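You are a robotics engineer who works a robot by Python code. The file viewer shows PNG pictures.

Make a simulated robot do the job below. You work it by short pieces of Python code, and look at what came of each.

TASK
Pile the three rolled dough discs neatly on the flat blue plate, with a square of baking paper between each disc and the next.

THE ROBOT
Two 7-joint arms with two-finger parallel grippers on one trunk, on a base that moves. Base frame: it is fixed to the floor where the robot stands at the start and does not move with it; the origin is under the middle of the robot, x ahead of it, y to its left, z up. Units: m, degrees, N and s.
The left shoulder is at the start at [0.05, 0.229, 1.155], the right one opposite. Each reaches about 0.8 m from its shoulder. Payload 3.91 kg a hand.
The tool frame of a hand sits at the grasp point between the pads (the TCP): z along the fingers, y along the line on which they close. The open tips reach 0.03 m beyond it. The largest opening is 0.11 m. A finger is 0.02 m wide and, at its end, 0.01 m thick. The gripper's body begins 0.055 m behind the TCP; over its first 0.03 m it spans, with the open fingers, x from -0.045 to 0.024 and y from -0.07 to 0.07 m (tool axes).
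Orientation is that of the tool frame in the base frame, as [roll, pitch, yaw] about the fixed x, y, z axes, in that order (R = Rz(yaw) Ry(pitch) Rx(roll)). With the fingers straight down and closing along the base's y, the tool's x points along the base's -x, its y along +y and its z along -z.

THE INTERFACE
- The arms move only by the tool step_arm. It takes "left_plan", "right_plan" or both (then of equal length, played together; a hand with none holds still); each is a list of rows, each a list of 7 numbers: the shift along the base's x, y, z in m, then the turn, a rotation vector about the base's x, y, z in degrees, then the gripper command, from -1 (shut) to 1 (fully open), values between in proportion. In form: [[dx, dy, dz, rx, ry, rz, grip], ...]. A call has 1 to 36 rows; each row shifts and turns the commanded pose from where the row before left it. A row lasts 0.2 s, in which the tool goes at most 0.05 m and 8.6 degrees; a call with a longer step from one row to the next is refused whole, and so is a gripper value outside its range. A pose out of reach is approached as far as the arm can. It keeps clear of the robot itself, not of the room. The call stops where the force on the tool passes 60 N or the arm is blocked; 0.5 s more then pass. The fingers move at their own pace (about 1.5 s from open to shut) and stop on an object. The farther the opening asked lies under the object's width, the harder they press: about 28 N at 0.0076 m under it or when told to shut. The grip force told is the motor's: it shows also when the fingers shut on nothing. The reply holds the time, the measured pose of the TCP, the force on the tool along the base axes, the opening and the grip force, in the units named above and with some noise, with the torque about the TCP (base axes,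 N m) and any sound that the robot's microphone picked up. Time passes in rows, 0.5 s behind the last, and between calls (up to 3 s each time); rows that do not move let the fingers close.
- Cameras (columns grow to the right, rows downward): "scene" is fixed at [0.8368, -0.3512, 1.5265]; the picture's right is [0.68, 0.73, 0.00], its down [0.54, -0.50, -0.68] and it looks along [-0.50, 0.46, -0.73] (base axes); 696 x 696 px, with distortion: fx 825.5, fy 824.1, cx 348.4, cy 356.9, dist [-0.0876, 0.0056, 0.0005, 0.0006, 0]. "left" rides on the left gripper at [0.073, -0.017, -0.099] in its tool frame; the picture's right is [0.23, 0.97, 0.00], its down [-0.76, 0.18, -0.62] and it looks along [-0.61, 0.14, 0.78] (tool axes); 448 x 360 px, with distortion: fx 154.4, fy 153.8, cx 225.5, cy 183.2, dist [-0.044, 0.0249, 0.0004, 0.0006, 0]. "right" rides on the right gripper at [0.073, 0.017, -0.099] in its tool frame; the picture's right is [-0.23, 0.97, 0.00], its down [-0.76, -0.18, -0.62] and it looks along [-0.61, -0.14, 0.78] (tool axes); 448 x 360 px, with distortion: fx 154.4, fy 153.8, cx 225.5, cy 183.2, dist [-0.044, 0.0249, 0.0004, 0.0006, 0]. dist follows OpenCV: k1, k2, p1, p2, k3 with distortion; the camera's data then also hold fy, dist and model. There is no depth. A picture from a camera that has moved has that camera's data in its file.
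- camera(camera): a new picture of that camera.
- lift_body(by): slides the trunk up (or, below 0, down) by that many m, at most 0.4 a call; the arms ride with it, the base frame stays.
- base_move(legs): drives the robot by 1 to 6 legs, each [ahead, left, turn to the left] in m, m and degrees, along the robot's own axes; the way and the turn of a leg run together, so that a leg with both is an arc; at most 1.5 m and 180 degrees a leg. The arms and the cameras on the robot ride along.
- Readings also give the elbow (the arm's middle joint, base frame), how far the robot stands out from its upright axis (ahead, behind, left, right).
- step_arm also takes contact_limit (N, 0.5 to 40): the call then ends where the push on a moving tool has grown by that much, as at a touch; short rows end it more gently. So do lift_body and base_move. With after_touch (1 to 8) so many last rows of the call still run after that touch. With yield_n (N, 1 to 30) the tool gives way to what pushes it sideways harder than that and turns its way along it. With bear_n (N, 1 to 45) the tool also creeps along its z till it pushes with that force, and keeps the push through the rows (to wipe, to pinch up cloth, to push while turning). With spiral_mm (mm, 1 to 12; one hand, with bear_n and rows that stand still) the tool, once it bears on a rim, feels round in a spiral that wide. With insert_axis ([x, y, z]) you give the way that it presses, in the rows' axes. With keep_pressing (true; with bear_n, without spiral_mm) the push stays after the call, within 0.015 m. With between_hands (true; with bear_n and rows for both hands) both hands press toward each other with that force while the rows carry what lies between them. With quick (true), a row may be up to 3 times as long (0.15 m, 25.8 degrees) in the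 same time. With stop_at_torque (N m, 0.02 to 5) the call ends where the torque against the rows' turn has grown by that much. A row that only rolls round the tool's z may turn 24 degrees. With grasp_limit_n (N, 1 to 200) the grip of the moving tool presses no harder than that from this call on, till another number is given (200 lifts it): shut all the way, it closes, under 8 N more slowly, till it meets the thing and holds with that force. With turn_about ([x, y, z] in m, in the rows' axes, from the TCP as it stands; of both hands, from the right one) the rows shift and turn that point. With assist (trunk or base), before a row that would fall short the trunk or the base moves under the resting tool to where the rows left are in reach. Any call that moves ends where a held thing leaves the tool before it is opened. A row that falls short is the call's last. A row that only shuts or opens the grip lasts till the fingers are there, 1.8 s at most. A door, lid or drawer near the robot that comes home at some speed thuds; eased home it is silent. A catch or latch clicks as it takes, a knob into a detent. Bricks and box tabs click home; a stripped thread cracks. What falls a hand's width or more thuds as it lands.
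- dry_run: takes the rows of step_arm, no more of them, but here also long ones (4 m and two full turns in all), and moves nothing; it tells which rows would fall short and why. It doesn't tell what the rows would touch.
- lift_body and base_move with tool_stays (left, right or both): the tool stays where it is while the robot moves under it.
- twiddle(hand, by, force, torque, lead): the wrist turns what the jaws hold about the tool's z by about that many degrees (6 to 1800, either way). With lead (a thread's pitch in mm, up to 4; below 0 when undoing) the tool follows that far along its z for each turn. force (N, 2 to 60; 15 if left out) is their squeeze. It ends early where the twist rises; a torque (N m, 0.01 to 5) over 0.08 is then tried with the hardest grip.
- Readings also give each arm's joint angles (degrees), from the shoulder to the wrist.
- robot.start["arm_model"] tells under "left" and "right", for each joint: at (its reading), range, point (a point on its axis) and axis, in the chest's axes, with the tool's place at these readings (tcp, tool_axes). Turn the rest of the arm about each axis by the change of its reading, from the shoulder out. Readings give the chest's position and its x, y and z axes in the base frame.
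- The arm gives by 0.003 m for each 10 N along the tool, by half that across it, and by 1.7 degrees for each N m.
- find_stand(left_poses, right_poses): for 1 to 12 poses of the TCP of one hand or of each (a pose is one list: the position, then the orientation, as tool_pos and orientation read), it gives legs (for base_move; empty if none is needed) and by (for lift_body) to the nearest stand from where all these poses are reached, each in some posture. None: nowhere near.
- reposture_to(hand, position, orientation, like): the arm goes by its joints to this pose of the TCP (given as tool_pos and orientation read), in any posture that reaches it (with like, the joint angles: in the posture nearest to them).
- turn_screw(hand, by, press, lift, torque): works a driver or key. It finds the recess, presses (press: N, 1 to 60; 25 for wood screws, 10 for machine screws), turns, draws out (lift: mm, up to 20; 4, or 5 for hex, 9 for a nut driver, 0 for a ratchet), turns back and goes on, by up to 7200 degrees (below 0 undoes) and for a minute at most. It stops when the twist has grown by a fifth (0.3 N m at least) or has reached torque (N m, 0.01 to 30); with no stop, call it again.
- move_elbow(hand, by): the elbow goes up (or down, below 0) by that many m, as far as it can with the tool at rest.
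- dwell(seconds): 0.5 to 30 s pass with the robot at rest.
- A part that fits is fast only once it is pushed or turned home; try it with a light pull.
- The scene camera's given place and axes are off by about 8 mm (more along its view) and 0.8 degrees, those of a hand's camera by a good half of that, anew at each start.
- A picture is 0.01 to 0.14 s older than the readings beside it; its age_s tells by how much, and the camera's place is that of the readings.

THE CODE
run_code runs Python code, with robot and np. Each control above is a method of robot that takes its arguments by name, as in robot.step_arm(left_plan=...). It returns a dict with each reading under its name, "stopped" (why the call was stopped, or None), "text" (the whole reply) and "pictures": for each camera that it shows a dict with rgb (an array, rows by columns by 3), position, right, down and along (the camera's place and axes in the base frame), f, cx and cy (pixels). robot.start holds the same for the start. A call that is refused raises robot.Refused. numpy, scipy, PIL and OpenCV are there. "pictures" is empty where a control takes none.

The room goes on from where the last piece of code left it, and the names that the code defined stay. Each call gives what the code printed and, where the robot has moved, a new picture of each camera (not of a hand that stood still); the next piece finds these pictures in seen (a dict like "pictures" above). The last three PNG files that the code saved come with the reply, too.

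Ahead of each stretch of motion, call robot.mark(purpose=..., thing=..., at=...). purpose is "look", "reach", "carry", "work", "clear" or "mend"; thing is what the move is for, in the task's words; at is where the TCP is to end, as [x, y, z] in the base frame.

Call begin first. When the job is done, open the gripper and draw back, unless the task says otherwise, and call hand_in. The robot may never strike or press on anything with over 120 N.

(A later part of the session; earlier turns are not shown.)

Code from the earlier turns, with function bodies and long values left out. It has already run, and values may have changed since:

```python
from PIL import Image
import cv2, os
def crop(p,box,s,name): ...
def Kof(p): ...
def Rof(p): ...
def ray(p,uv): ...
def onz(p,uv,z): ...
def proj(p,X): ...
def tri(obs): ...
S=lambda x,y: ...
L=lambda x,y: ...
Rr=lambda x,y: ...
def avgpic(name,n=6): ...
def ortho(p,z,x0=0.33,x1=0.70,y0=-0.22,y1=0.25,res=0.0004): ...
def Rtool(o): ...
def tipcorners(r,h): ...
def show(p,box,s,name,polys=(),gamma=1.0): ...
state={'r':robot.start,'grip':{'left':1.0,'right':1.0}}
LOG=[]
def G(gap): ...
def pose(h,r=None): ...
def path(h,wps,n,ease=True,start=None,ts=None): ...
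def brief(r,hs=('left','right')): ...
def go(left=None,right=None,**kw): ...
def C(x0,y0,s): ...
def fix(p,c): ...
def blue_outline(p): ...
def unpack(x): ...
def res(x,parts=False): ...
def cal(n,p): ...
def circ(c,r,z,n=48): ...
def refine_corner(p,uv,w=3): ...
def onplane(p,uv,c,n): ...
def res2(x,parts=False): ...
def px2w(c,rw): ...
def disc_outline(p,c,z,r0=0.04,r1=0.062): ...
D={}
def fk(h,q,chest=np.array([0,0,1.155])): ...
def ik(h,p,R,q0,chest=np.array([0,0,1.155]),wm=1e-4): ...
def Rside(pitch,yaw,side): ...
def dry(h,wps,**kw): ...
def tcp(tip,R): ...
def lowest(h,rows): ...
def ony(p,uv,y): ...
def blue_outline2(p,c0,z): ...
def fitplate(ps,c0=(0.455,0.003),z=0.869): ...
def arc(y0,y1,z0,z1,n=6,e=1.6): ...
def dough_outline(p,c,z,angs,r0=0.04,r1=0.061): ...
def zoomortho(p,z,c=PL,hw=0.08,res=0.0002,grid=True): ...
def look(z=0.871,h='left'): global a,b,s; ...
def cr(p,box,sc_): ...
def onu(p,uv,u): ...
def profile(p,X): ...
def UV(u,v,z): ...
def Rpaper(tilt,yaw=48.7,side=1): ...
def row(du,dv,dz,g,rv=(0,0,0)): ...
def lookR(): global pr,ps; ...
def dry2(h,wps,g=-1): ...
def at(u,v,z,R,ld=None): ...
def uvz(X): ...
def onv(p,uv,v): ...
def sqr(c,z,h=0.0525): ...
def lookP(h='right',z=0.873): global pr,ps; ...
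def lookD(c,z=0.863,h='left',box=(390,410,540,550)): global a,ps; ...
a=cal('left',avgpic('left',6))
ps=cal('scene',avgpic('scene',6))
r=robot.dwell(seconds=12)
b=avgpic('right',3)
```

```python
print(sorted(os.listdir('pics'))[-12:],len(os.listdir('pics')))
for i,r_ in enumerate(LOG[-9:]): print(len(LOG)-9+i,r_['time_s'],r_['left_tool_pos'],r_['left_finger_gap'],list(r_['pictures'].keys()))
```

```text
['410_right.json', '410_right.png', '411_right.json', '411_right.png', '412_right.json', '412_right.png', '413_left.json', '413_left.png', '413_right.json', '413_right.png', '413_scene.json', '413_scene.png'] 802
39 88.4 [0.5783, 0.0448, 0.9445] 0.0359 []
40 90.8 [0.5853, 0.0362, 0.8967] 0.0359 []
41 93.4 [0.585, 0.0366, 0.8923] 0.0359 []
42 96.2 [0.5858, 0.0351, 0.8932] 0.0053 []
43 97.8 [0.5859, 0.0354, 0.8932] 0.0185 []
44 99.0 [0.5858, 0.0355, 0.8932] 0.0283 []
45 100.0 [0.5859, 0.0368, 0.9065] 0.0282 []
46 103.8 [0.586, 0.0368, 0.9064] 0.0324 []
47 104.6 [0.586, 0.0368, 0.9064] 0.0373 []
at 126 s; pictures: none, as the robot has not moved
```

```python
import json,glob
fs=sorted(glob.glob('pics/*_left.json'),key=lambda f:int(os.path.basename(f).split('_')[0]))
sel=None
for f in fs:
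    j=json.load(open(f))
    pos=j.get('position')
    if pos and abs(pos[0]-0.512)<0.004 and abs(pos[1]-0.019)<0.004 and abs(pos[2]-0.997)<0.002: print(f,pos); sel=sel or f
n0=int(os.path.basename(sel).split('_')[0])
sf=[f for f in sorted(glob.glob('pics/*_scene.png'),key=lambda f:int(os.path.basename(f).split('_')[0])) if int(os.path.basename(f).split('_')[0])>=n0][0]
L0={'rgb':np.array(Image.open(sel.replace('.json','.png')).convert('RGB'))};S0={'rgb':np.array(Image.open(sf).convert('RGB'))}
gam=lambda im:((im/255.)**0.6*255).astype(np.uint8)
Image.fromarray(gam(np.vstack([cr(L0,(185,135,275,180),12),cr(a,(185,135,275,180),12)]))).save('a.png')
Image.fromarray(gam(np.hstack([cr(S0,(438,450,508,510),10),cr(ps,(439,444,509,504),10)]))).save('b.png')
```

```text
pics/323_left.json [0.5127, 0.0205, 0.9966]
pics/324_left.json [0.5127, 0.0205, 0.9966]
pics/325_left.json [0.5127, 0.0205, 0.9966]
pics/328_left.json [0.5127, 0.0205, 0.9966]
at 126 s; pictures: a.png, b.png
```

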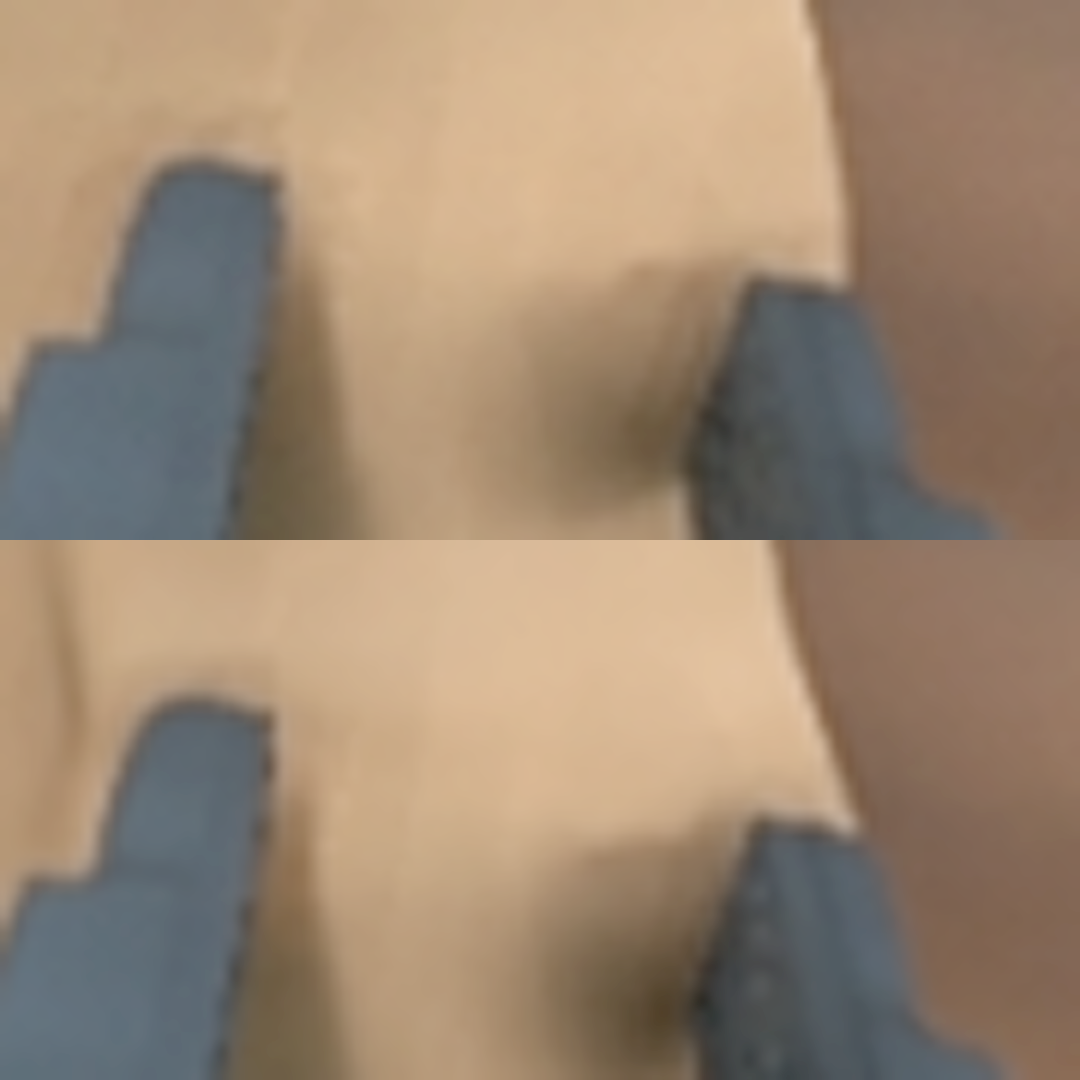

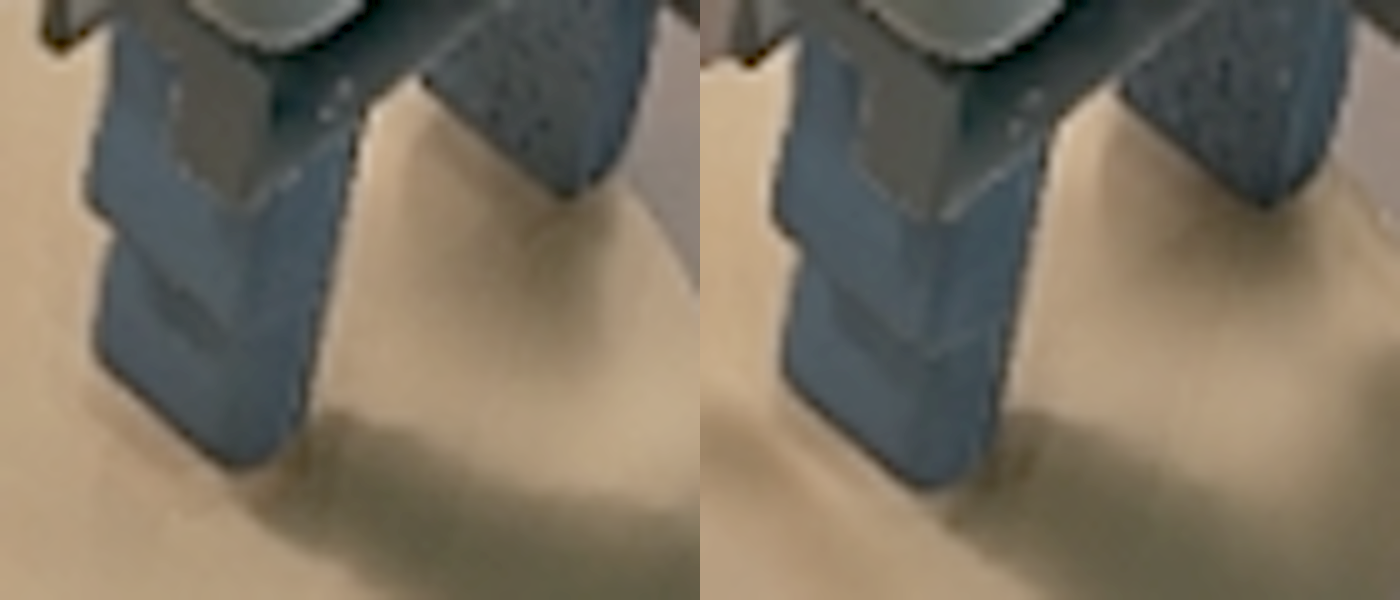

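```python
r=go([[0,0,0,0,0,0,G(0.043)]]*2)
lookD(D['M']);b=avgpic('right',3);show(b,(230,60,320,150),10,'c.png',[],0.9)
```

```text
t 129.3 stopped None
  left [0.586, 0.0368, 0.9064] [179.9, 0.0, -179.9] F [1.0, -0.2, 0.5] M [-0.03, 0.01, 0.0] gap 0.041 0.0
  ! left_mean force: [-0.18, 0.13, 0.1]
  ! right_mean force: [0.23, 0.13, -0.07]
at 132 s; pictures: scene, left, a.png, b.png, c.png
```

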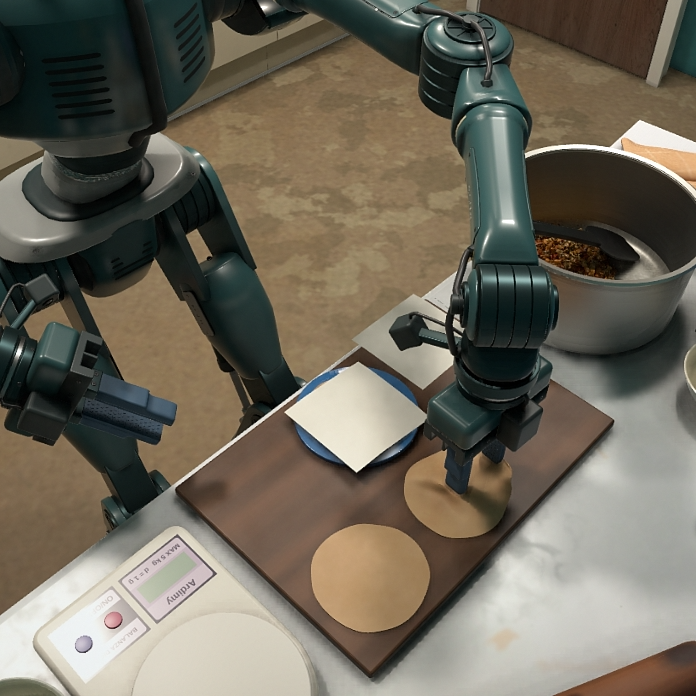

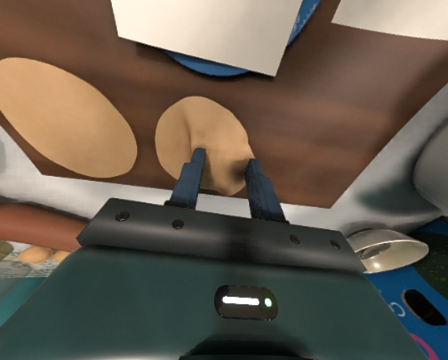

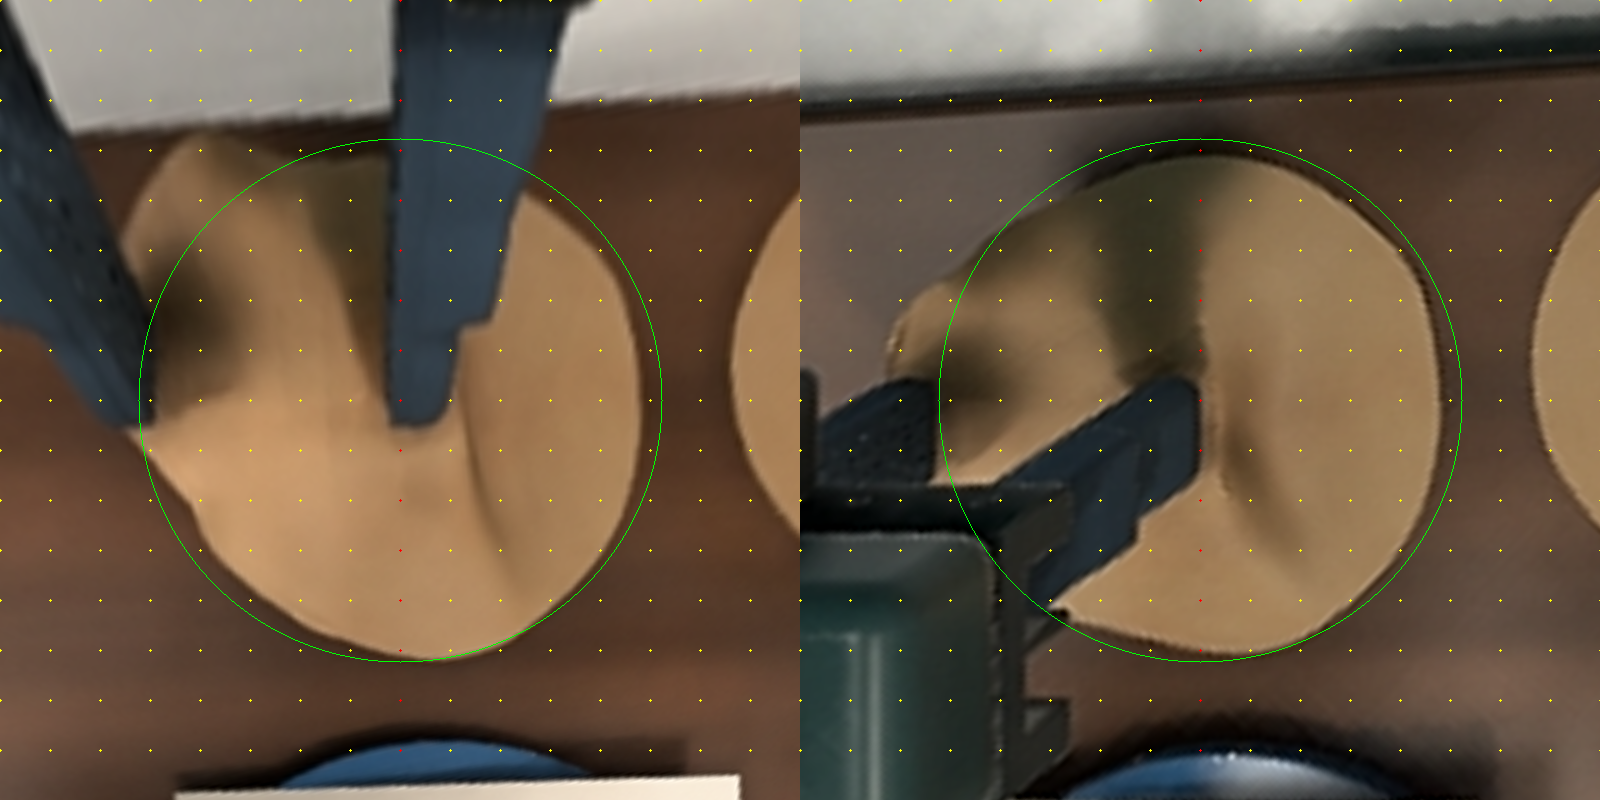

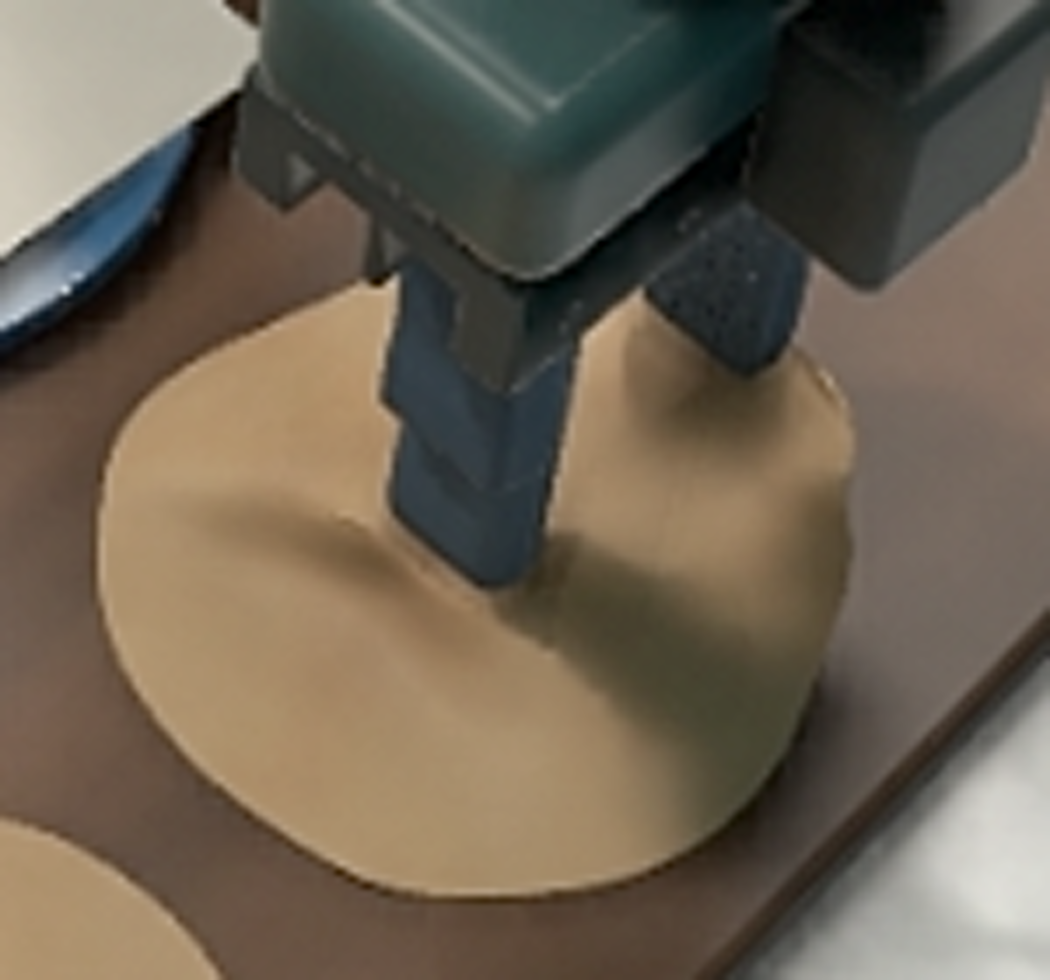

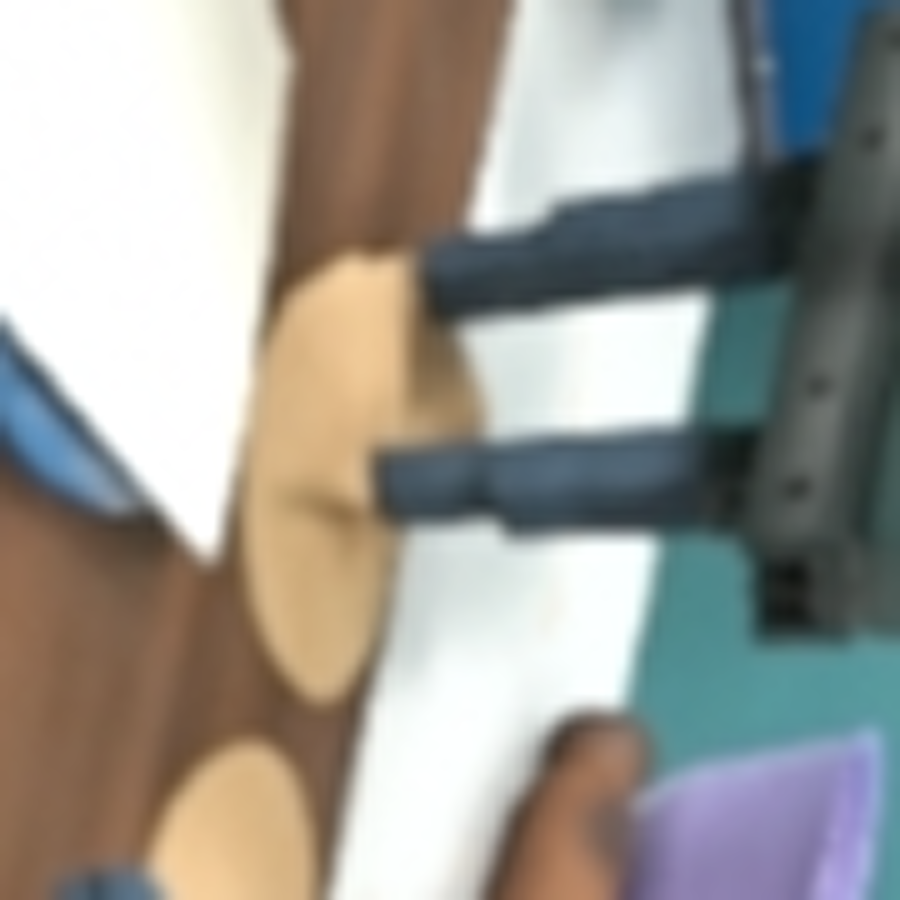

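```python
r=go([[0,0,0,0,0,0,G(0.047)]]*2)
lookD(D['M']);b=avgpic('right',3);show(b,(230,60,320,150),10,'c.png',[],0.9)
```

```text
t 136.1 stopped None
  left [0.586, 0.0368, 0.9064] [179.9, 0.0, -179.9] F [-0.1, -0.1, -0.9] M [0.01, 0.0, 0.0] gap 0.0439 0.1
  ! left_mean force: [0.01, 0.13, -0.21]
  ! right_mean force: [-0.09, -0.03, 0.45]
at 139 s; pictures: scene, left, a.png, b.png, c.png
```

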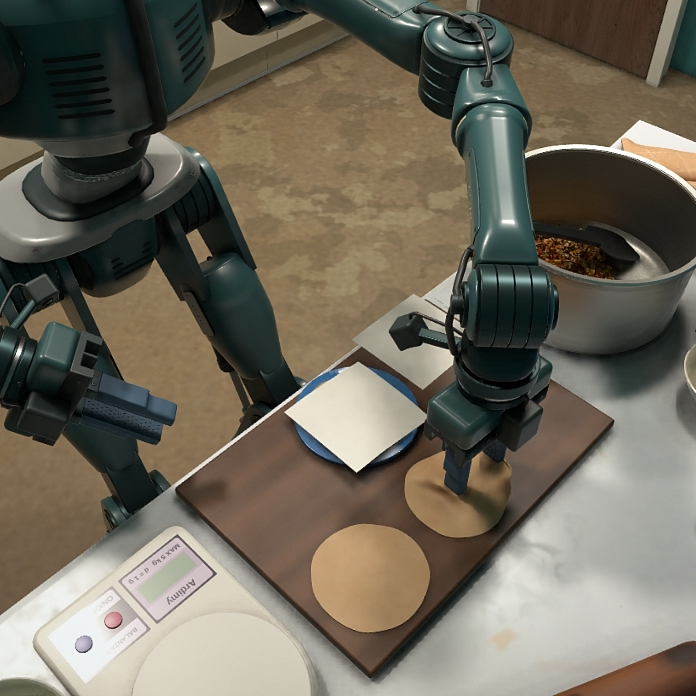

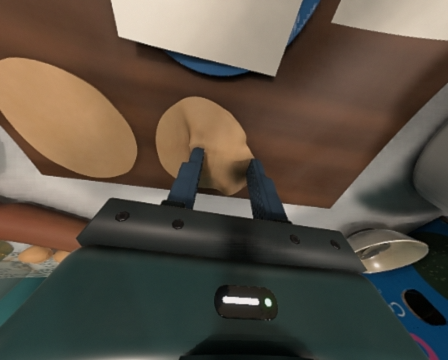

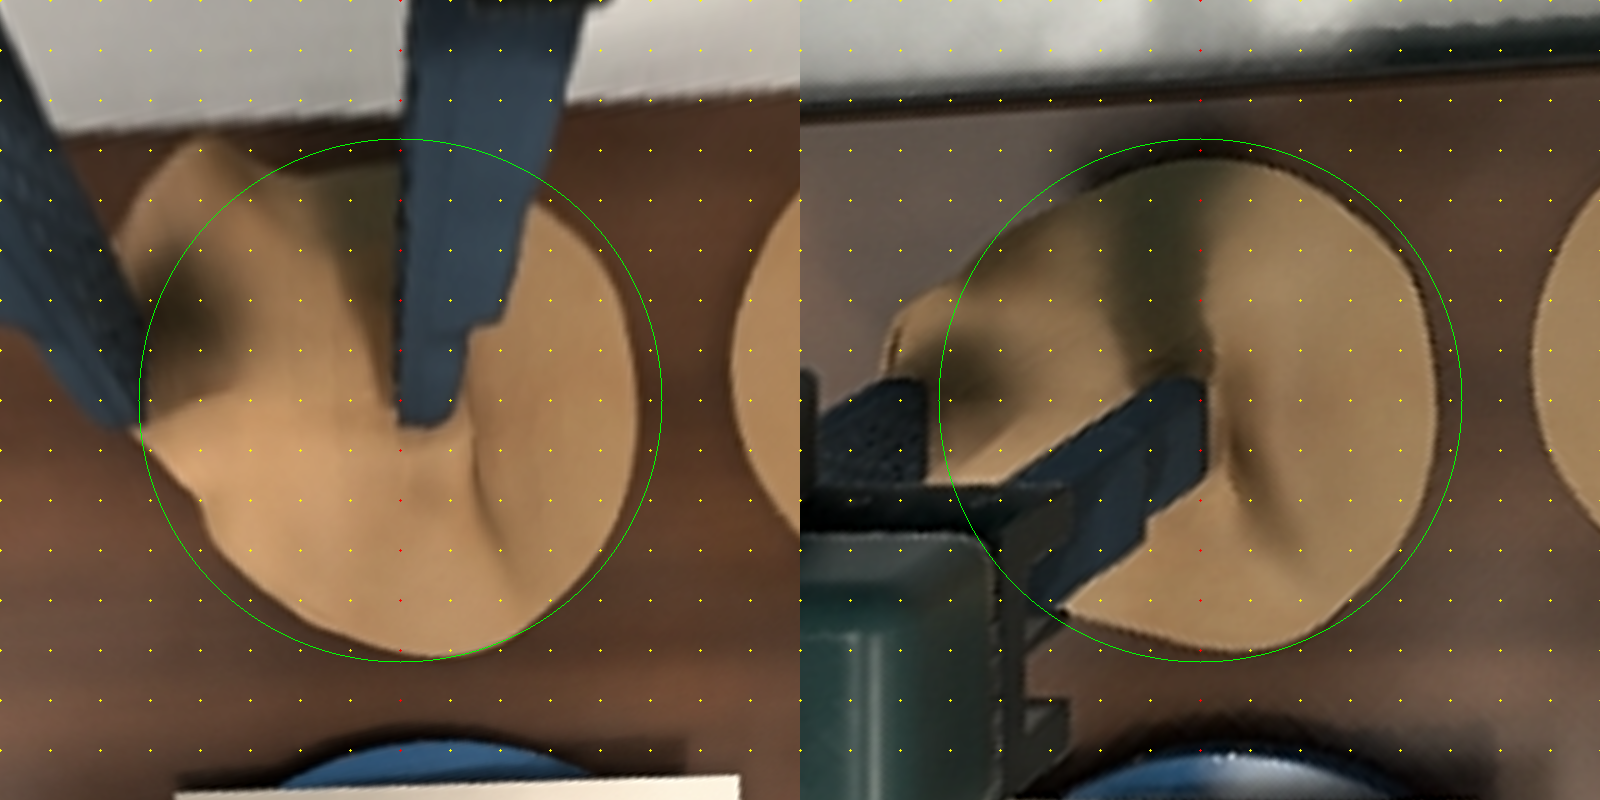

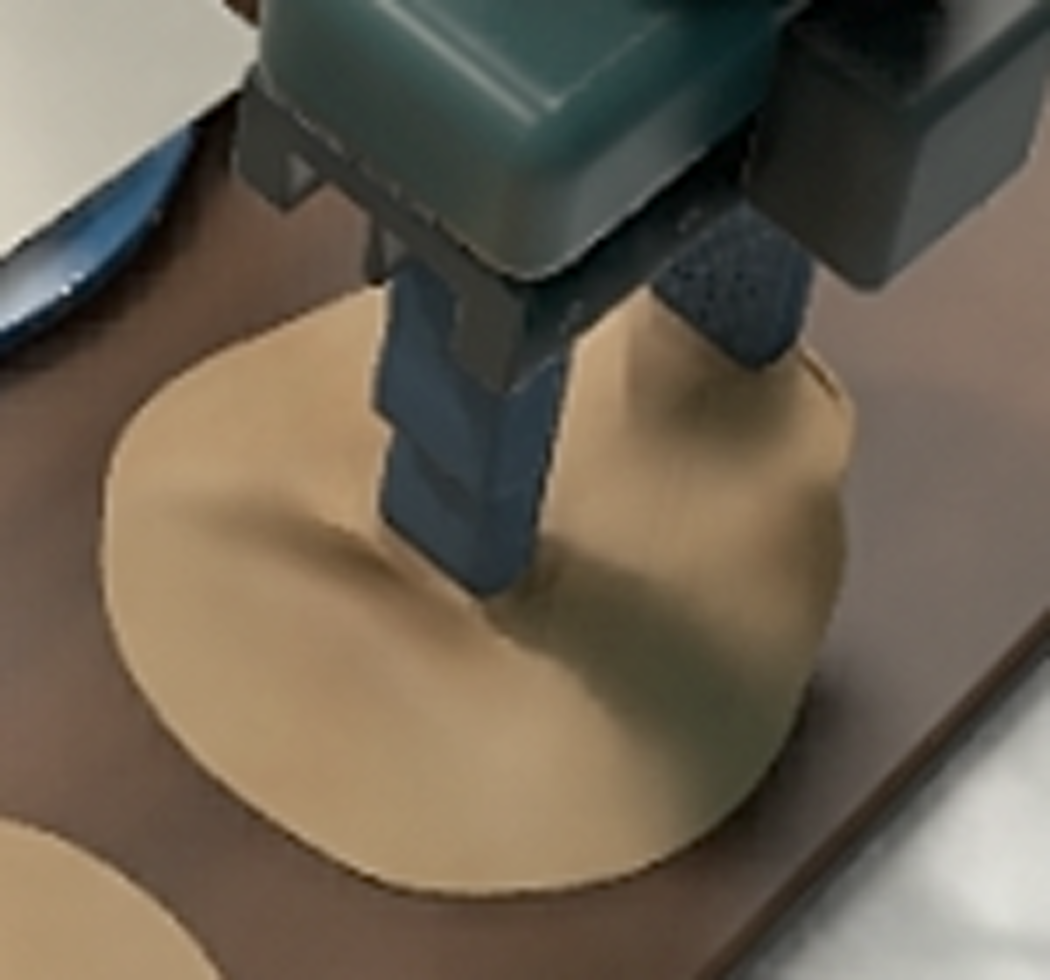

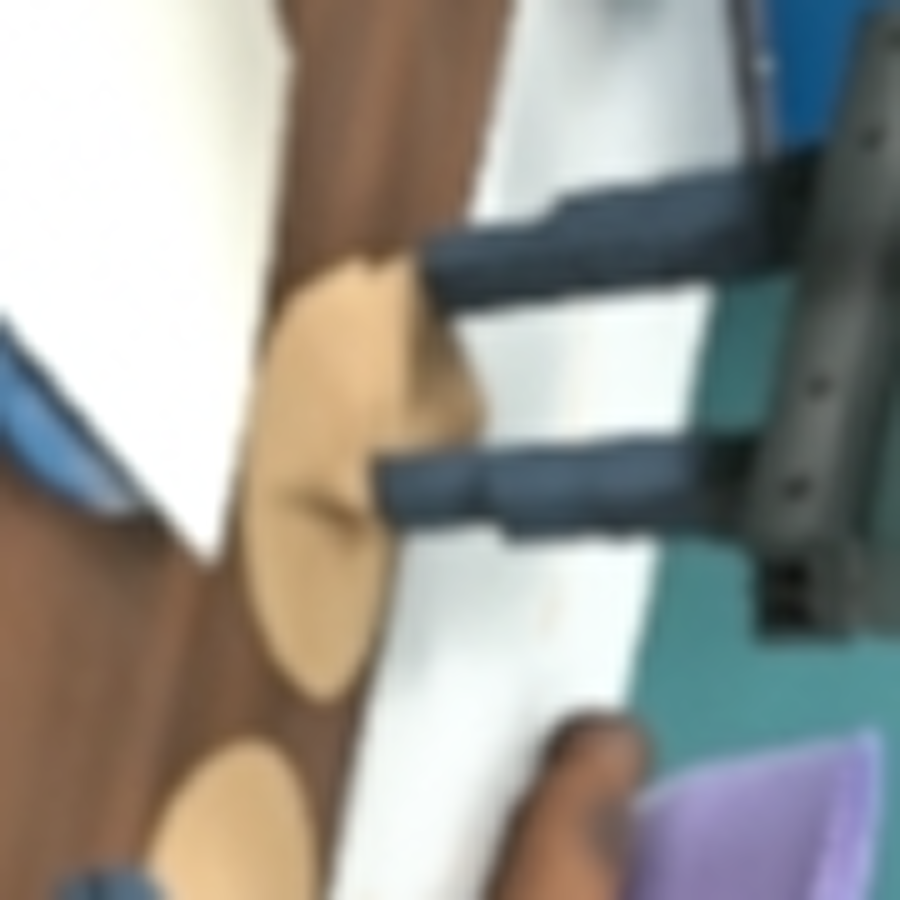

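```python
r=go([[0,0,0,0,0,0,G(0.039)],[0,0,0,0,0,0,G(0.0335)],[0,0,0,0,0,0,G(0.0335)]])
lookD(D['M']);b=avgpic('right',3);show(b,(230,60,320,150),10,'c.png',[],0.9)
```

```text
t 143.0 stopped None
  left [0.586, 0.0368, 0.9064] [179.9, 0.0, -179.9] F [-0.2, 0.6, 0.6] M [0.02, -0.03, -0.02] gap 0.0317 0.1
  ! left_mean force: [0.27, -0.03, 0.06]
  ! right_mean force: [0.1, 0.08, -0.07]
at 146 s; pictures: scene, left, a.png, b.png, c.png
```

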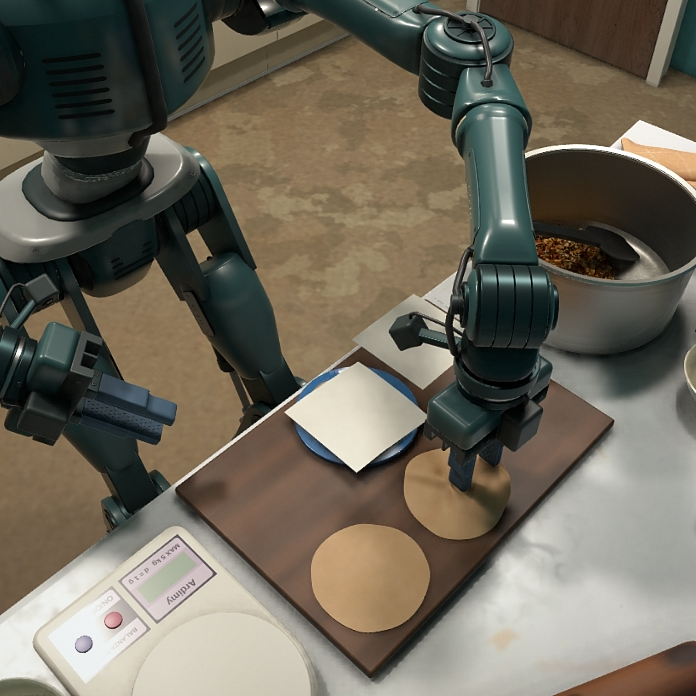

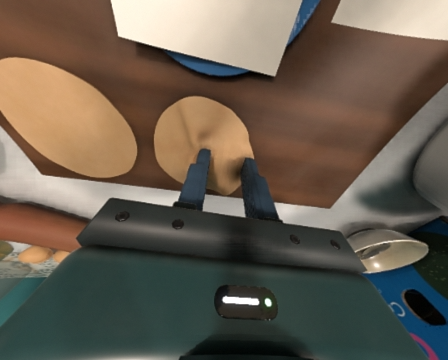

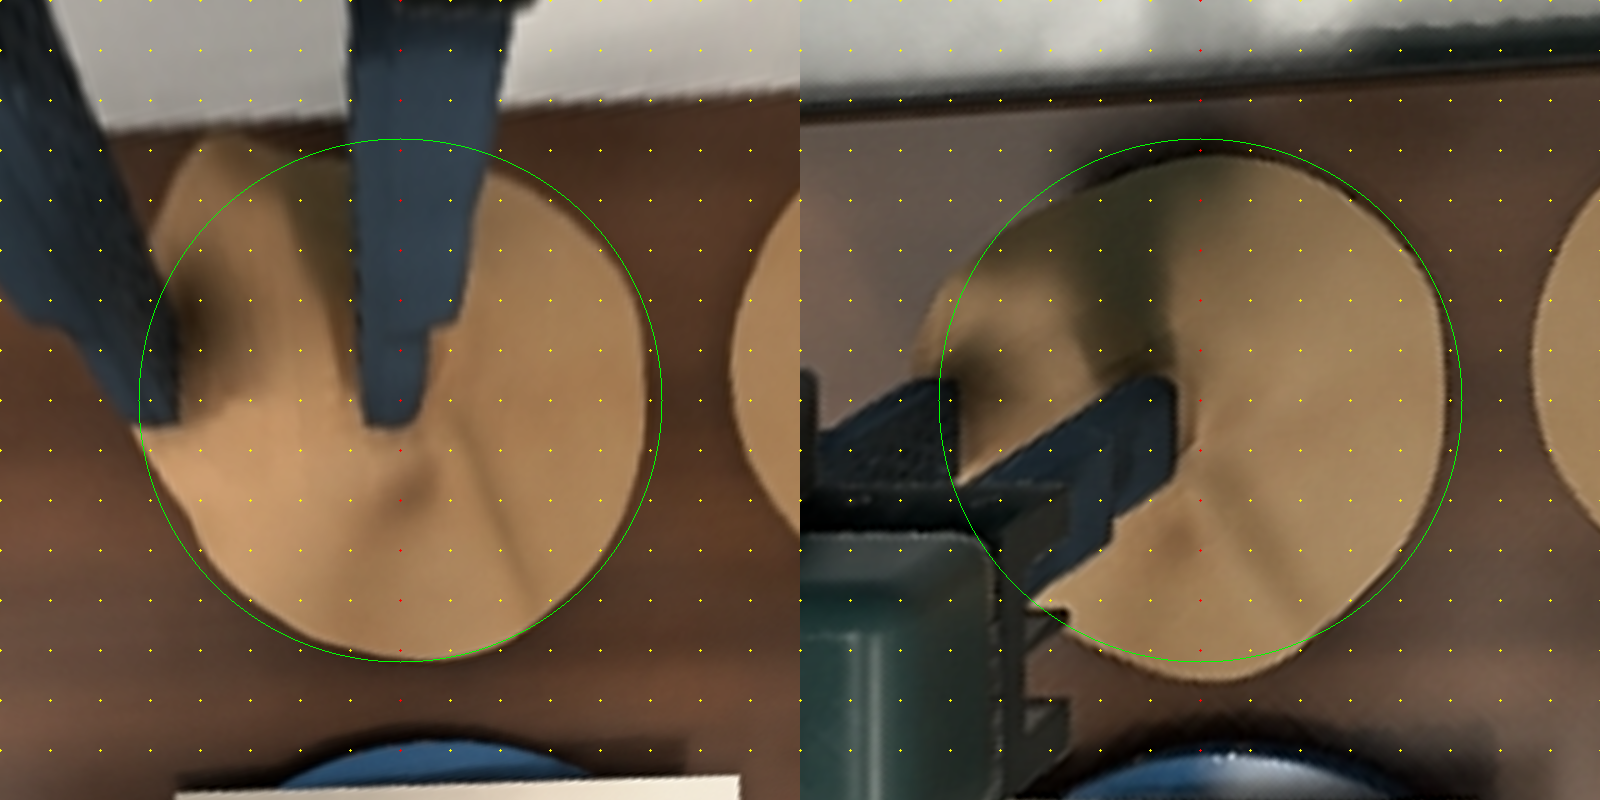

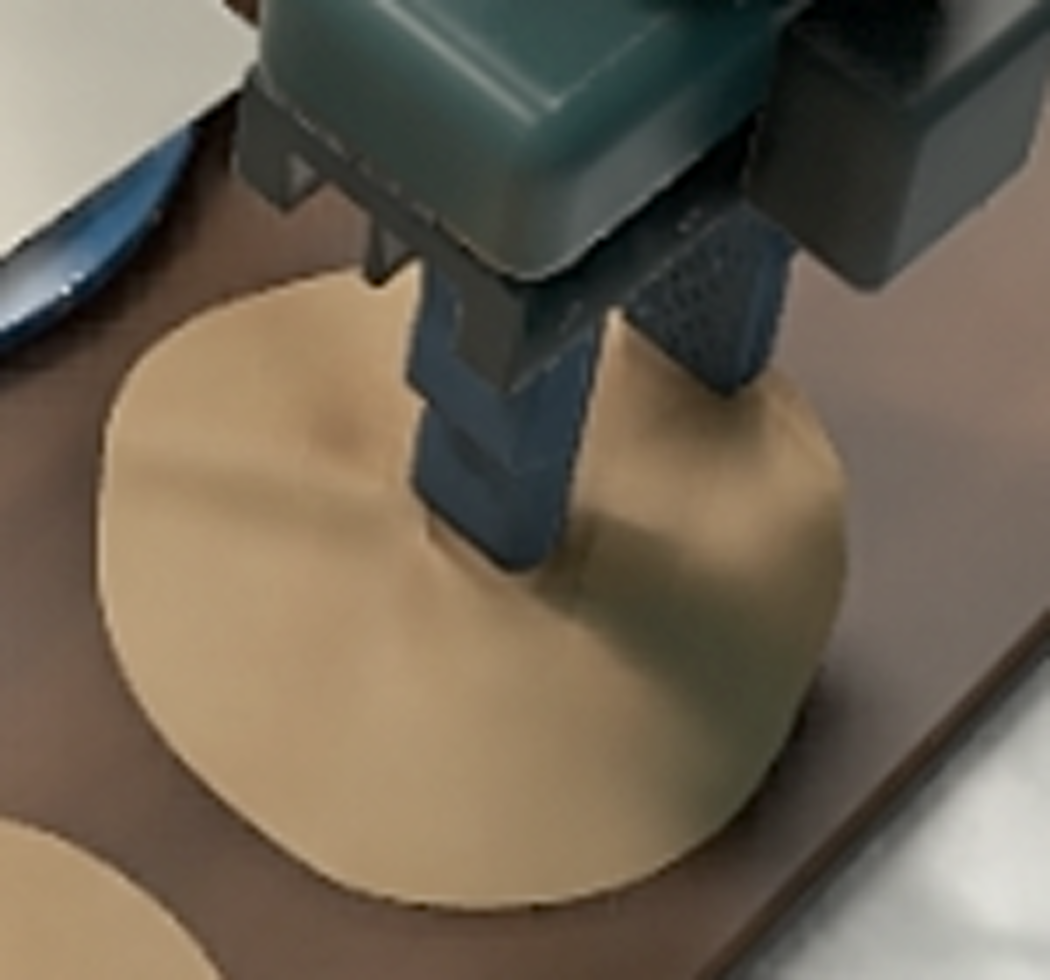

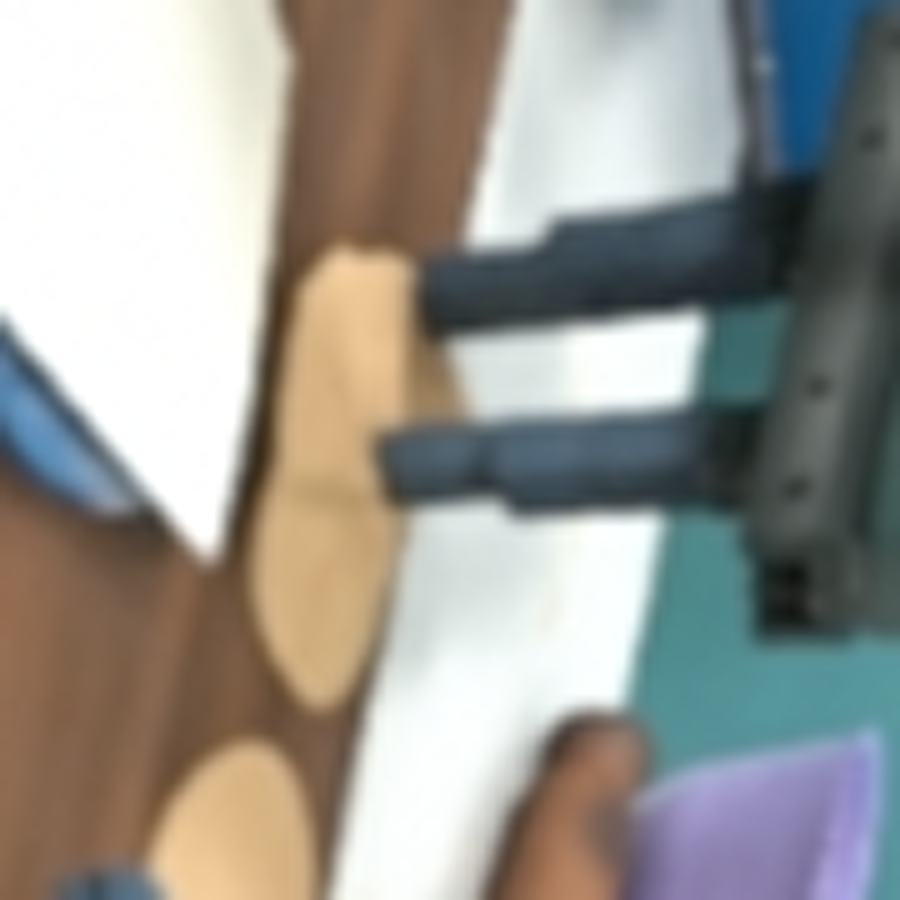

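```python
g_=G(0.0335)
rows=[[0,0,-0.004,0,0,0,g_],[0,0,-0.005,0,0,0,g_],[0,0,-0.0025,0,0,0,g_]]+[[0,0,0,0,0,0,G(g)] for g in (0.029,0.029,0.025,0.025,0.021,0.021)]
r=go(rows)
lookD(D['M']);b=avgpic('right',3);show(b,(230,60,320,150),10,'c.png',[],0.9)
```

```text
t 149.4 stopped None
  left [0.5853, 0.0374, 0.8953] [179.9, -0.1, -179.9] F [0.7, -0.2, 0.7] M [0.02, -0.01, -0.01] gap 0.0202 0.1
  ! left_mean force: [0.18, -0.11, 0.67]
  ! right_mean force: [-0.07, -0.34, -0.07]
at 152 s; pictures: scene, left, a.png, b.png, c.png
```

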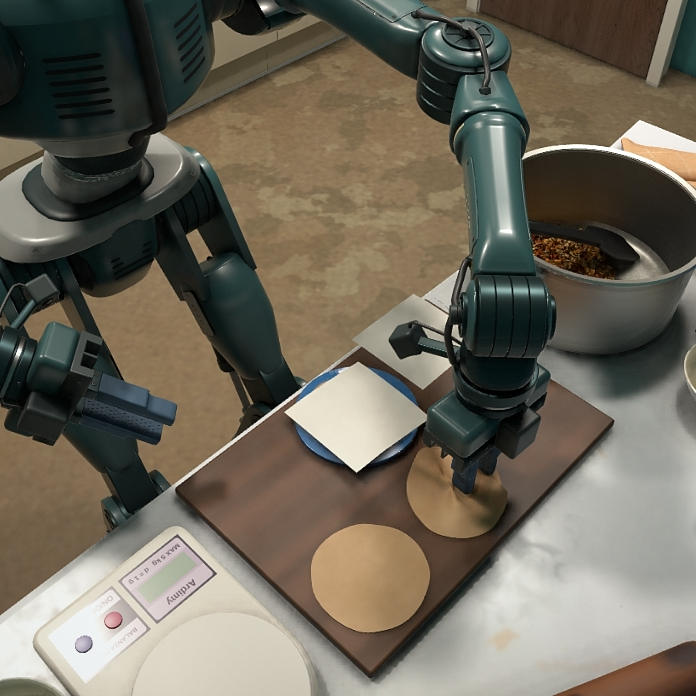

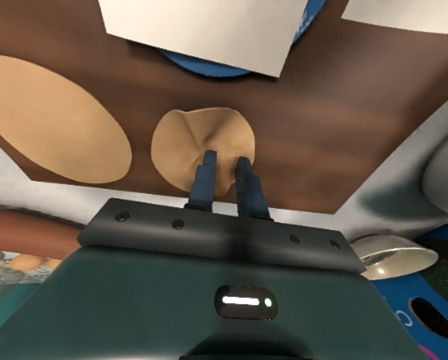

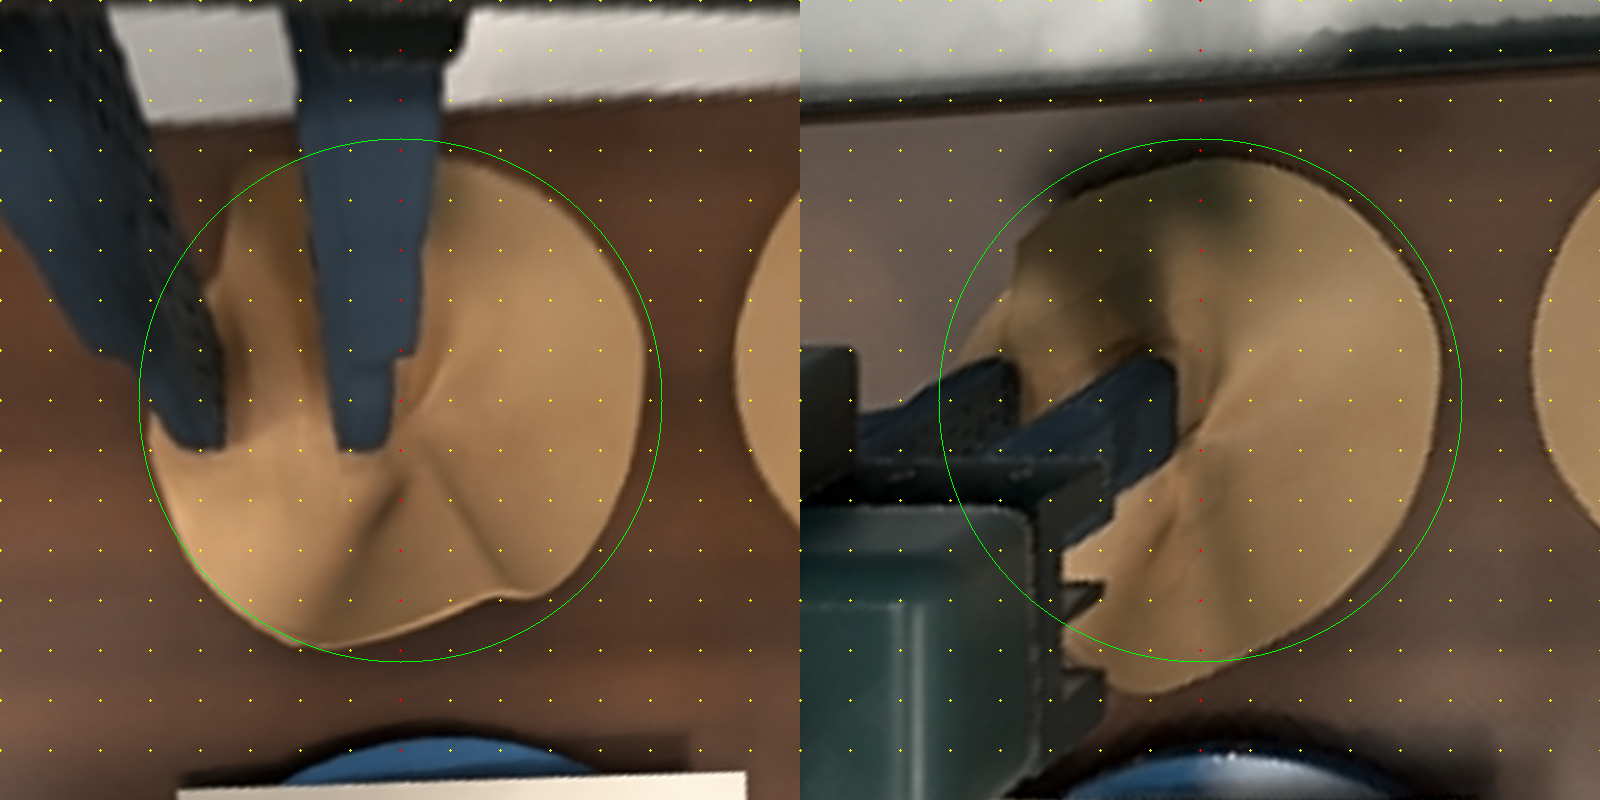

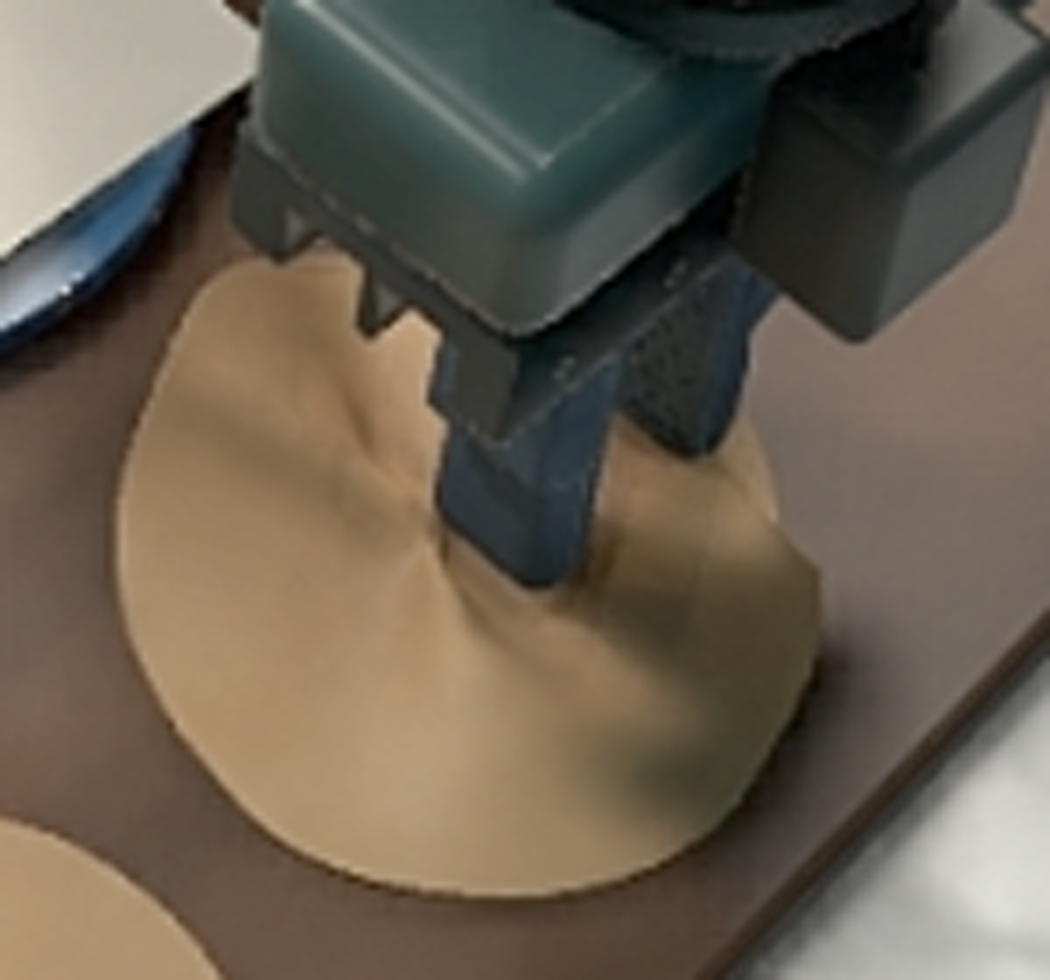

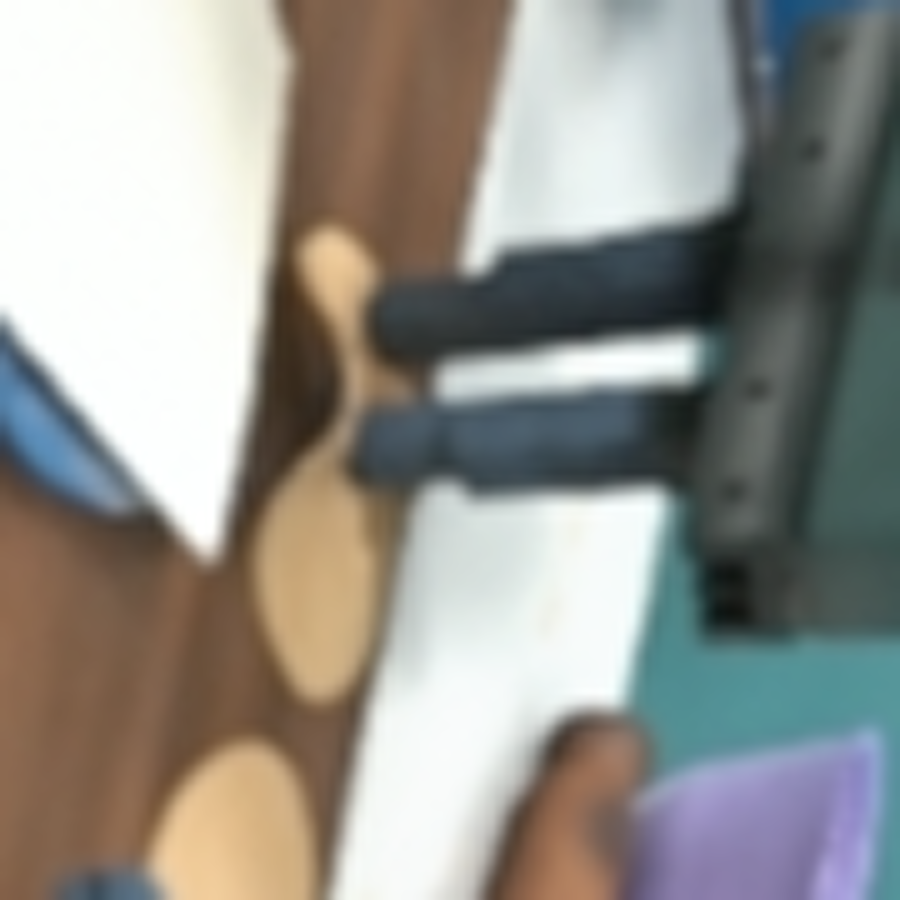

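```python
rows=[[0,0,0,0,0,0,G(g)] for g in (0.016,0.011,0.006,0.002,0.002)]
r=go(rows)
lookD(D['M']);show(a,(165,100,270,205),10,'c.png',[],0.9)
```

```text
t 154.0 stopped None
  left [0.5852, 0.0371, 0.8952] [179.9, 0.0, -179.9] F [0.3, 0.0, 1.8] M [-0.04, 0.01, 0.0] gap 0.0028 28.3
  ! left_mean force: [0.08, -0.16, 1.49]
  ! right_mean force: [0.03, 0.11, -0.08]
at 154 s; pictures: scene, left, a.png, b.png, c.png
```

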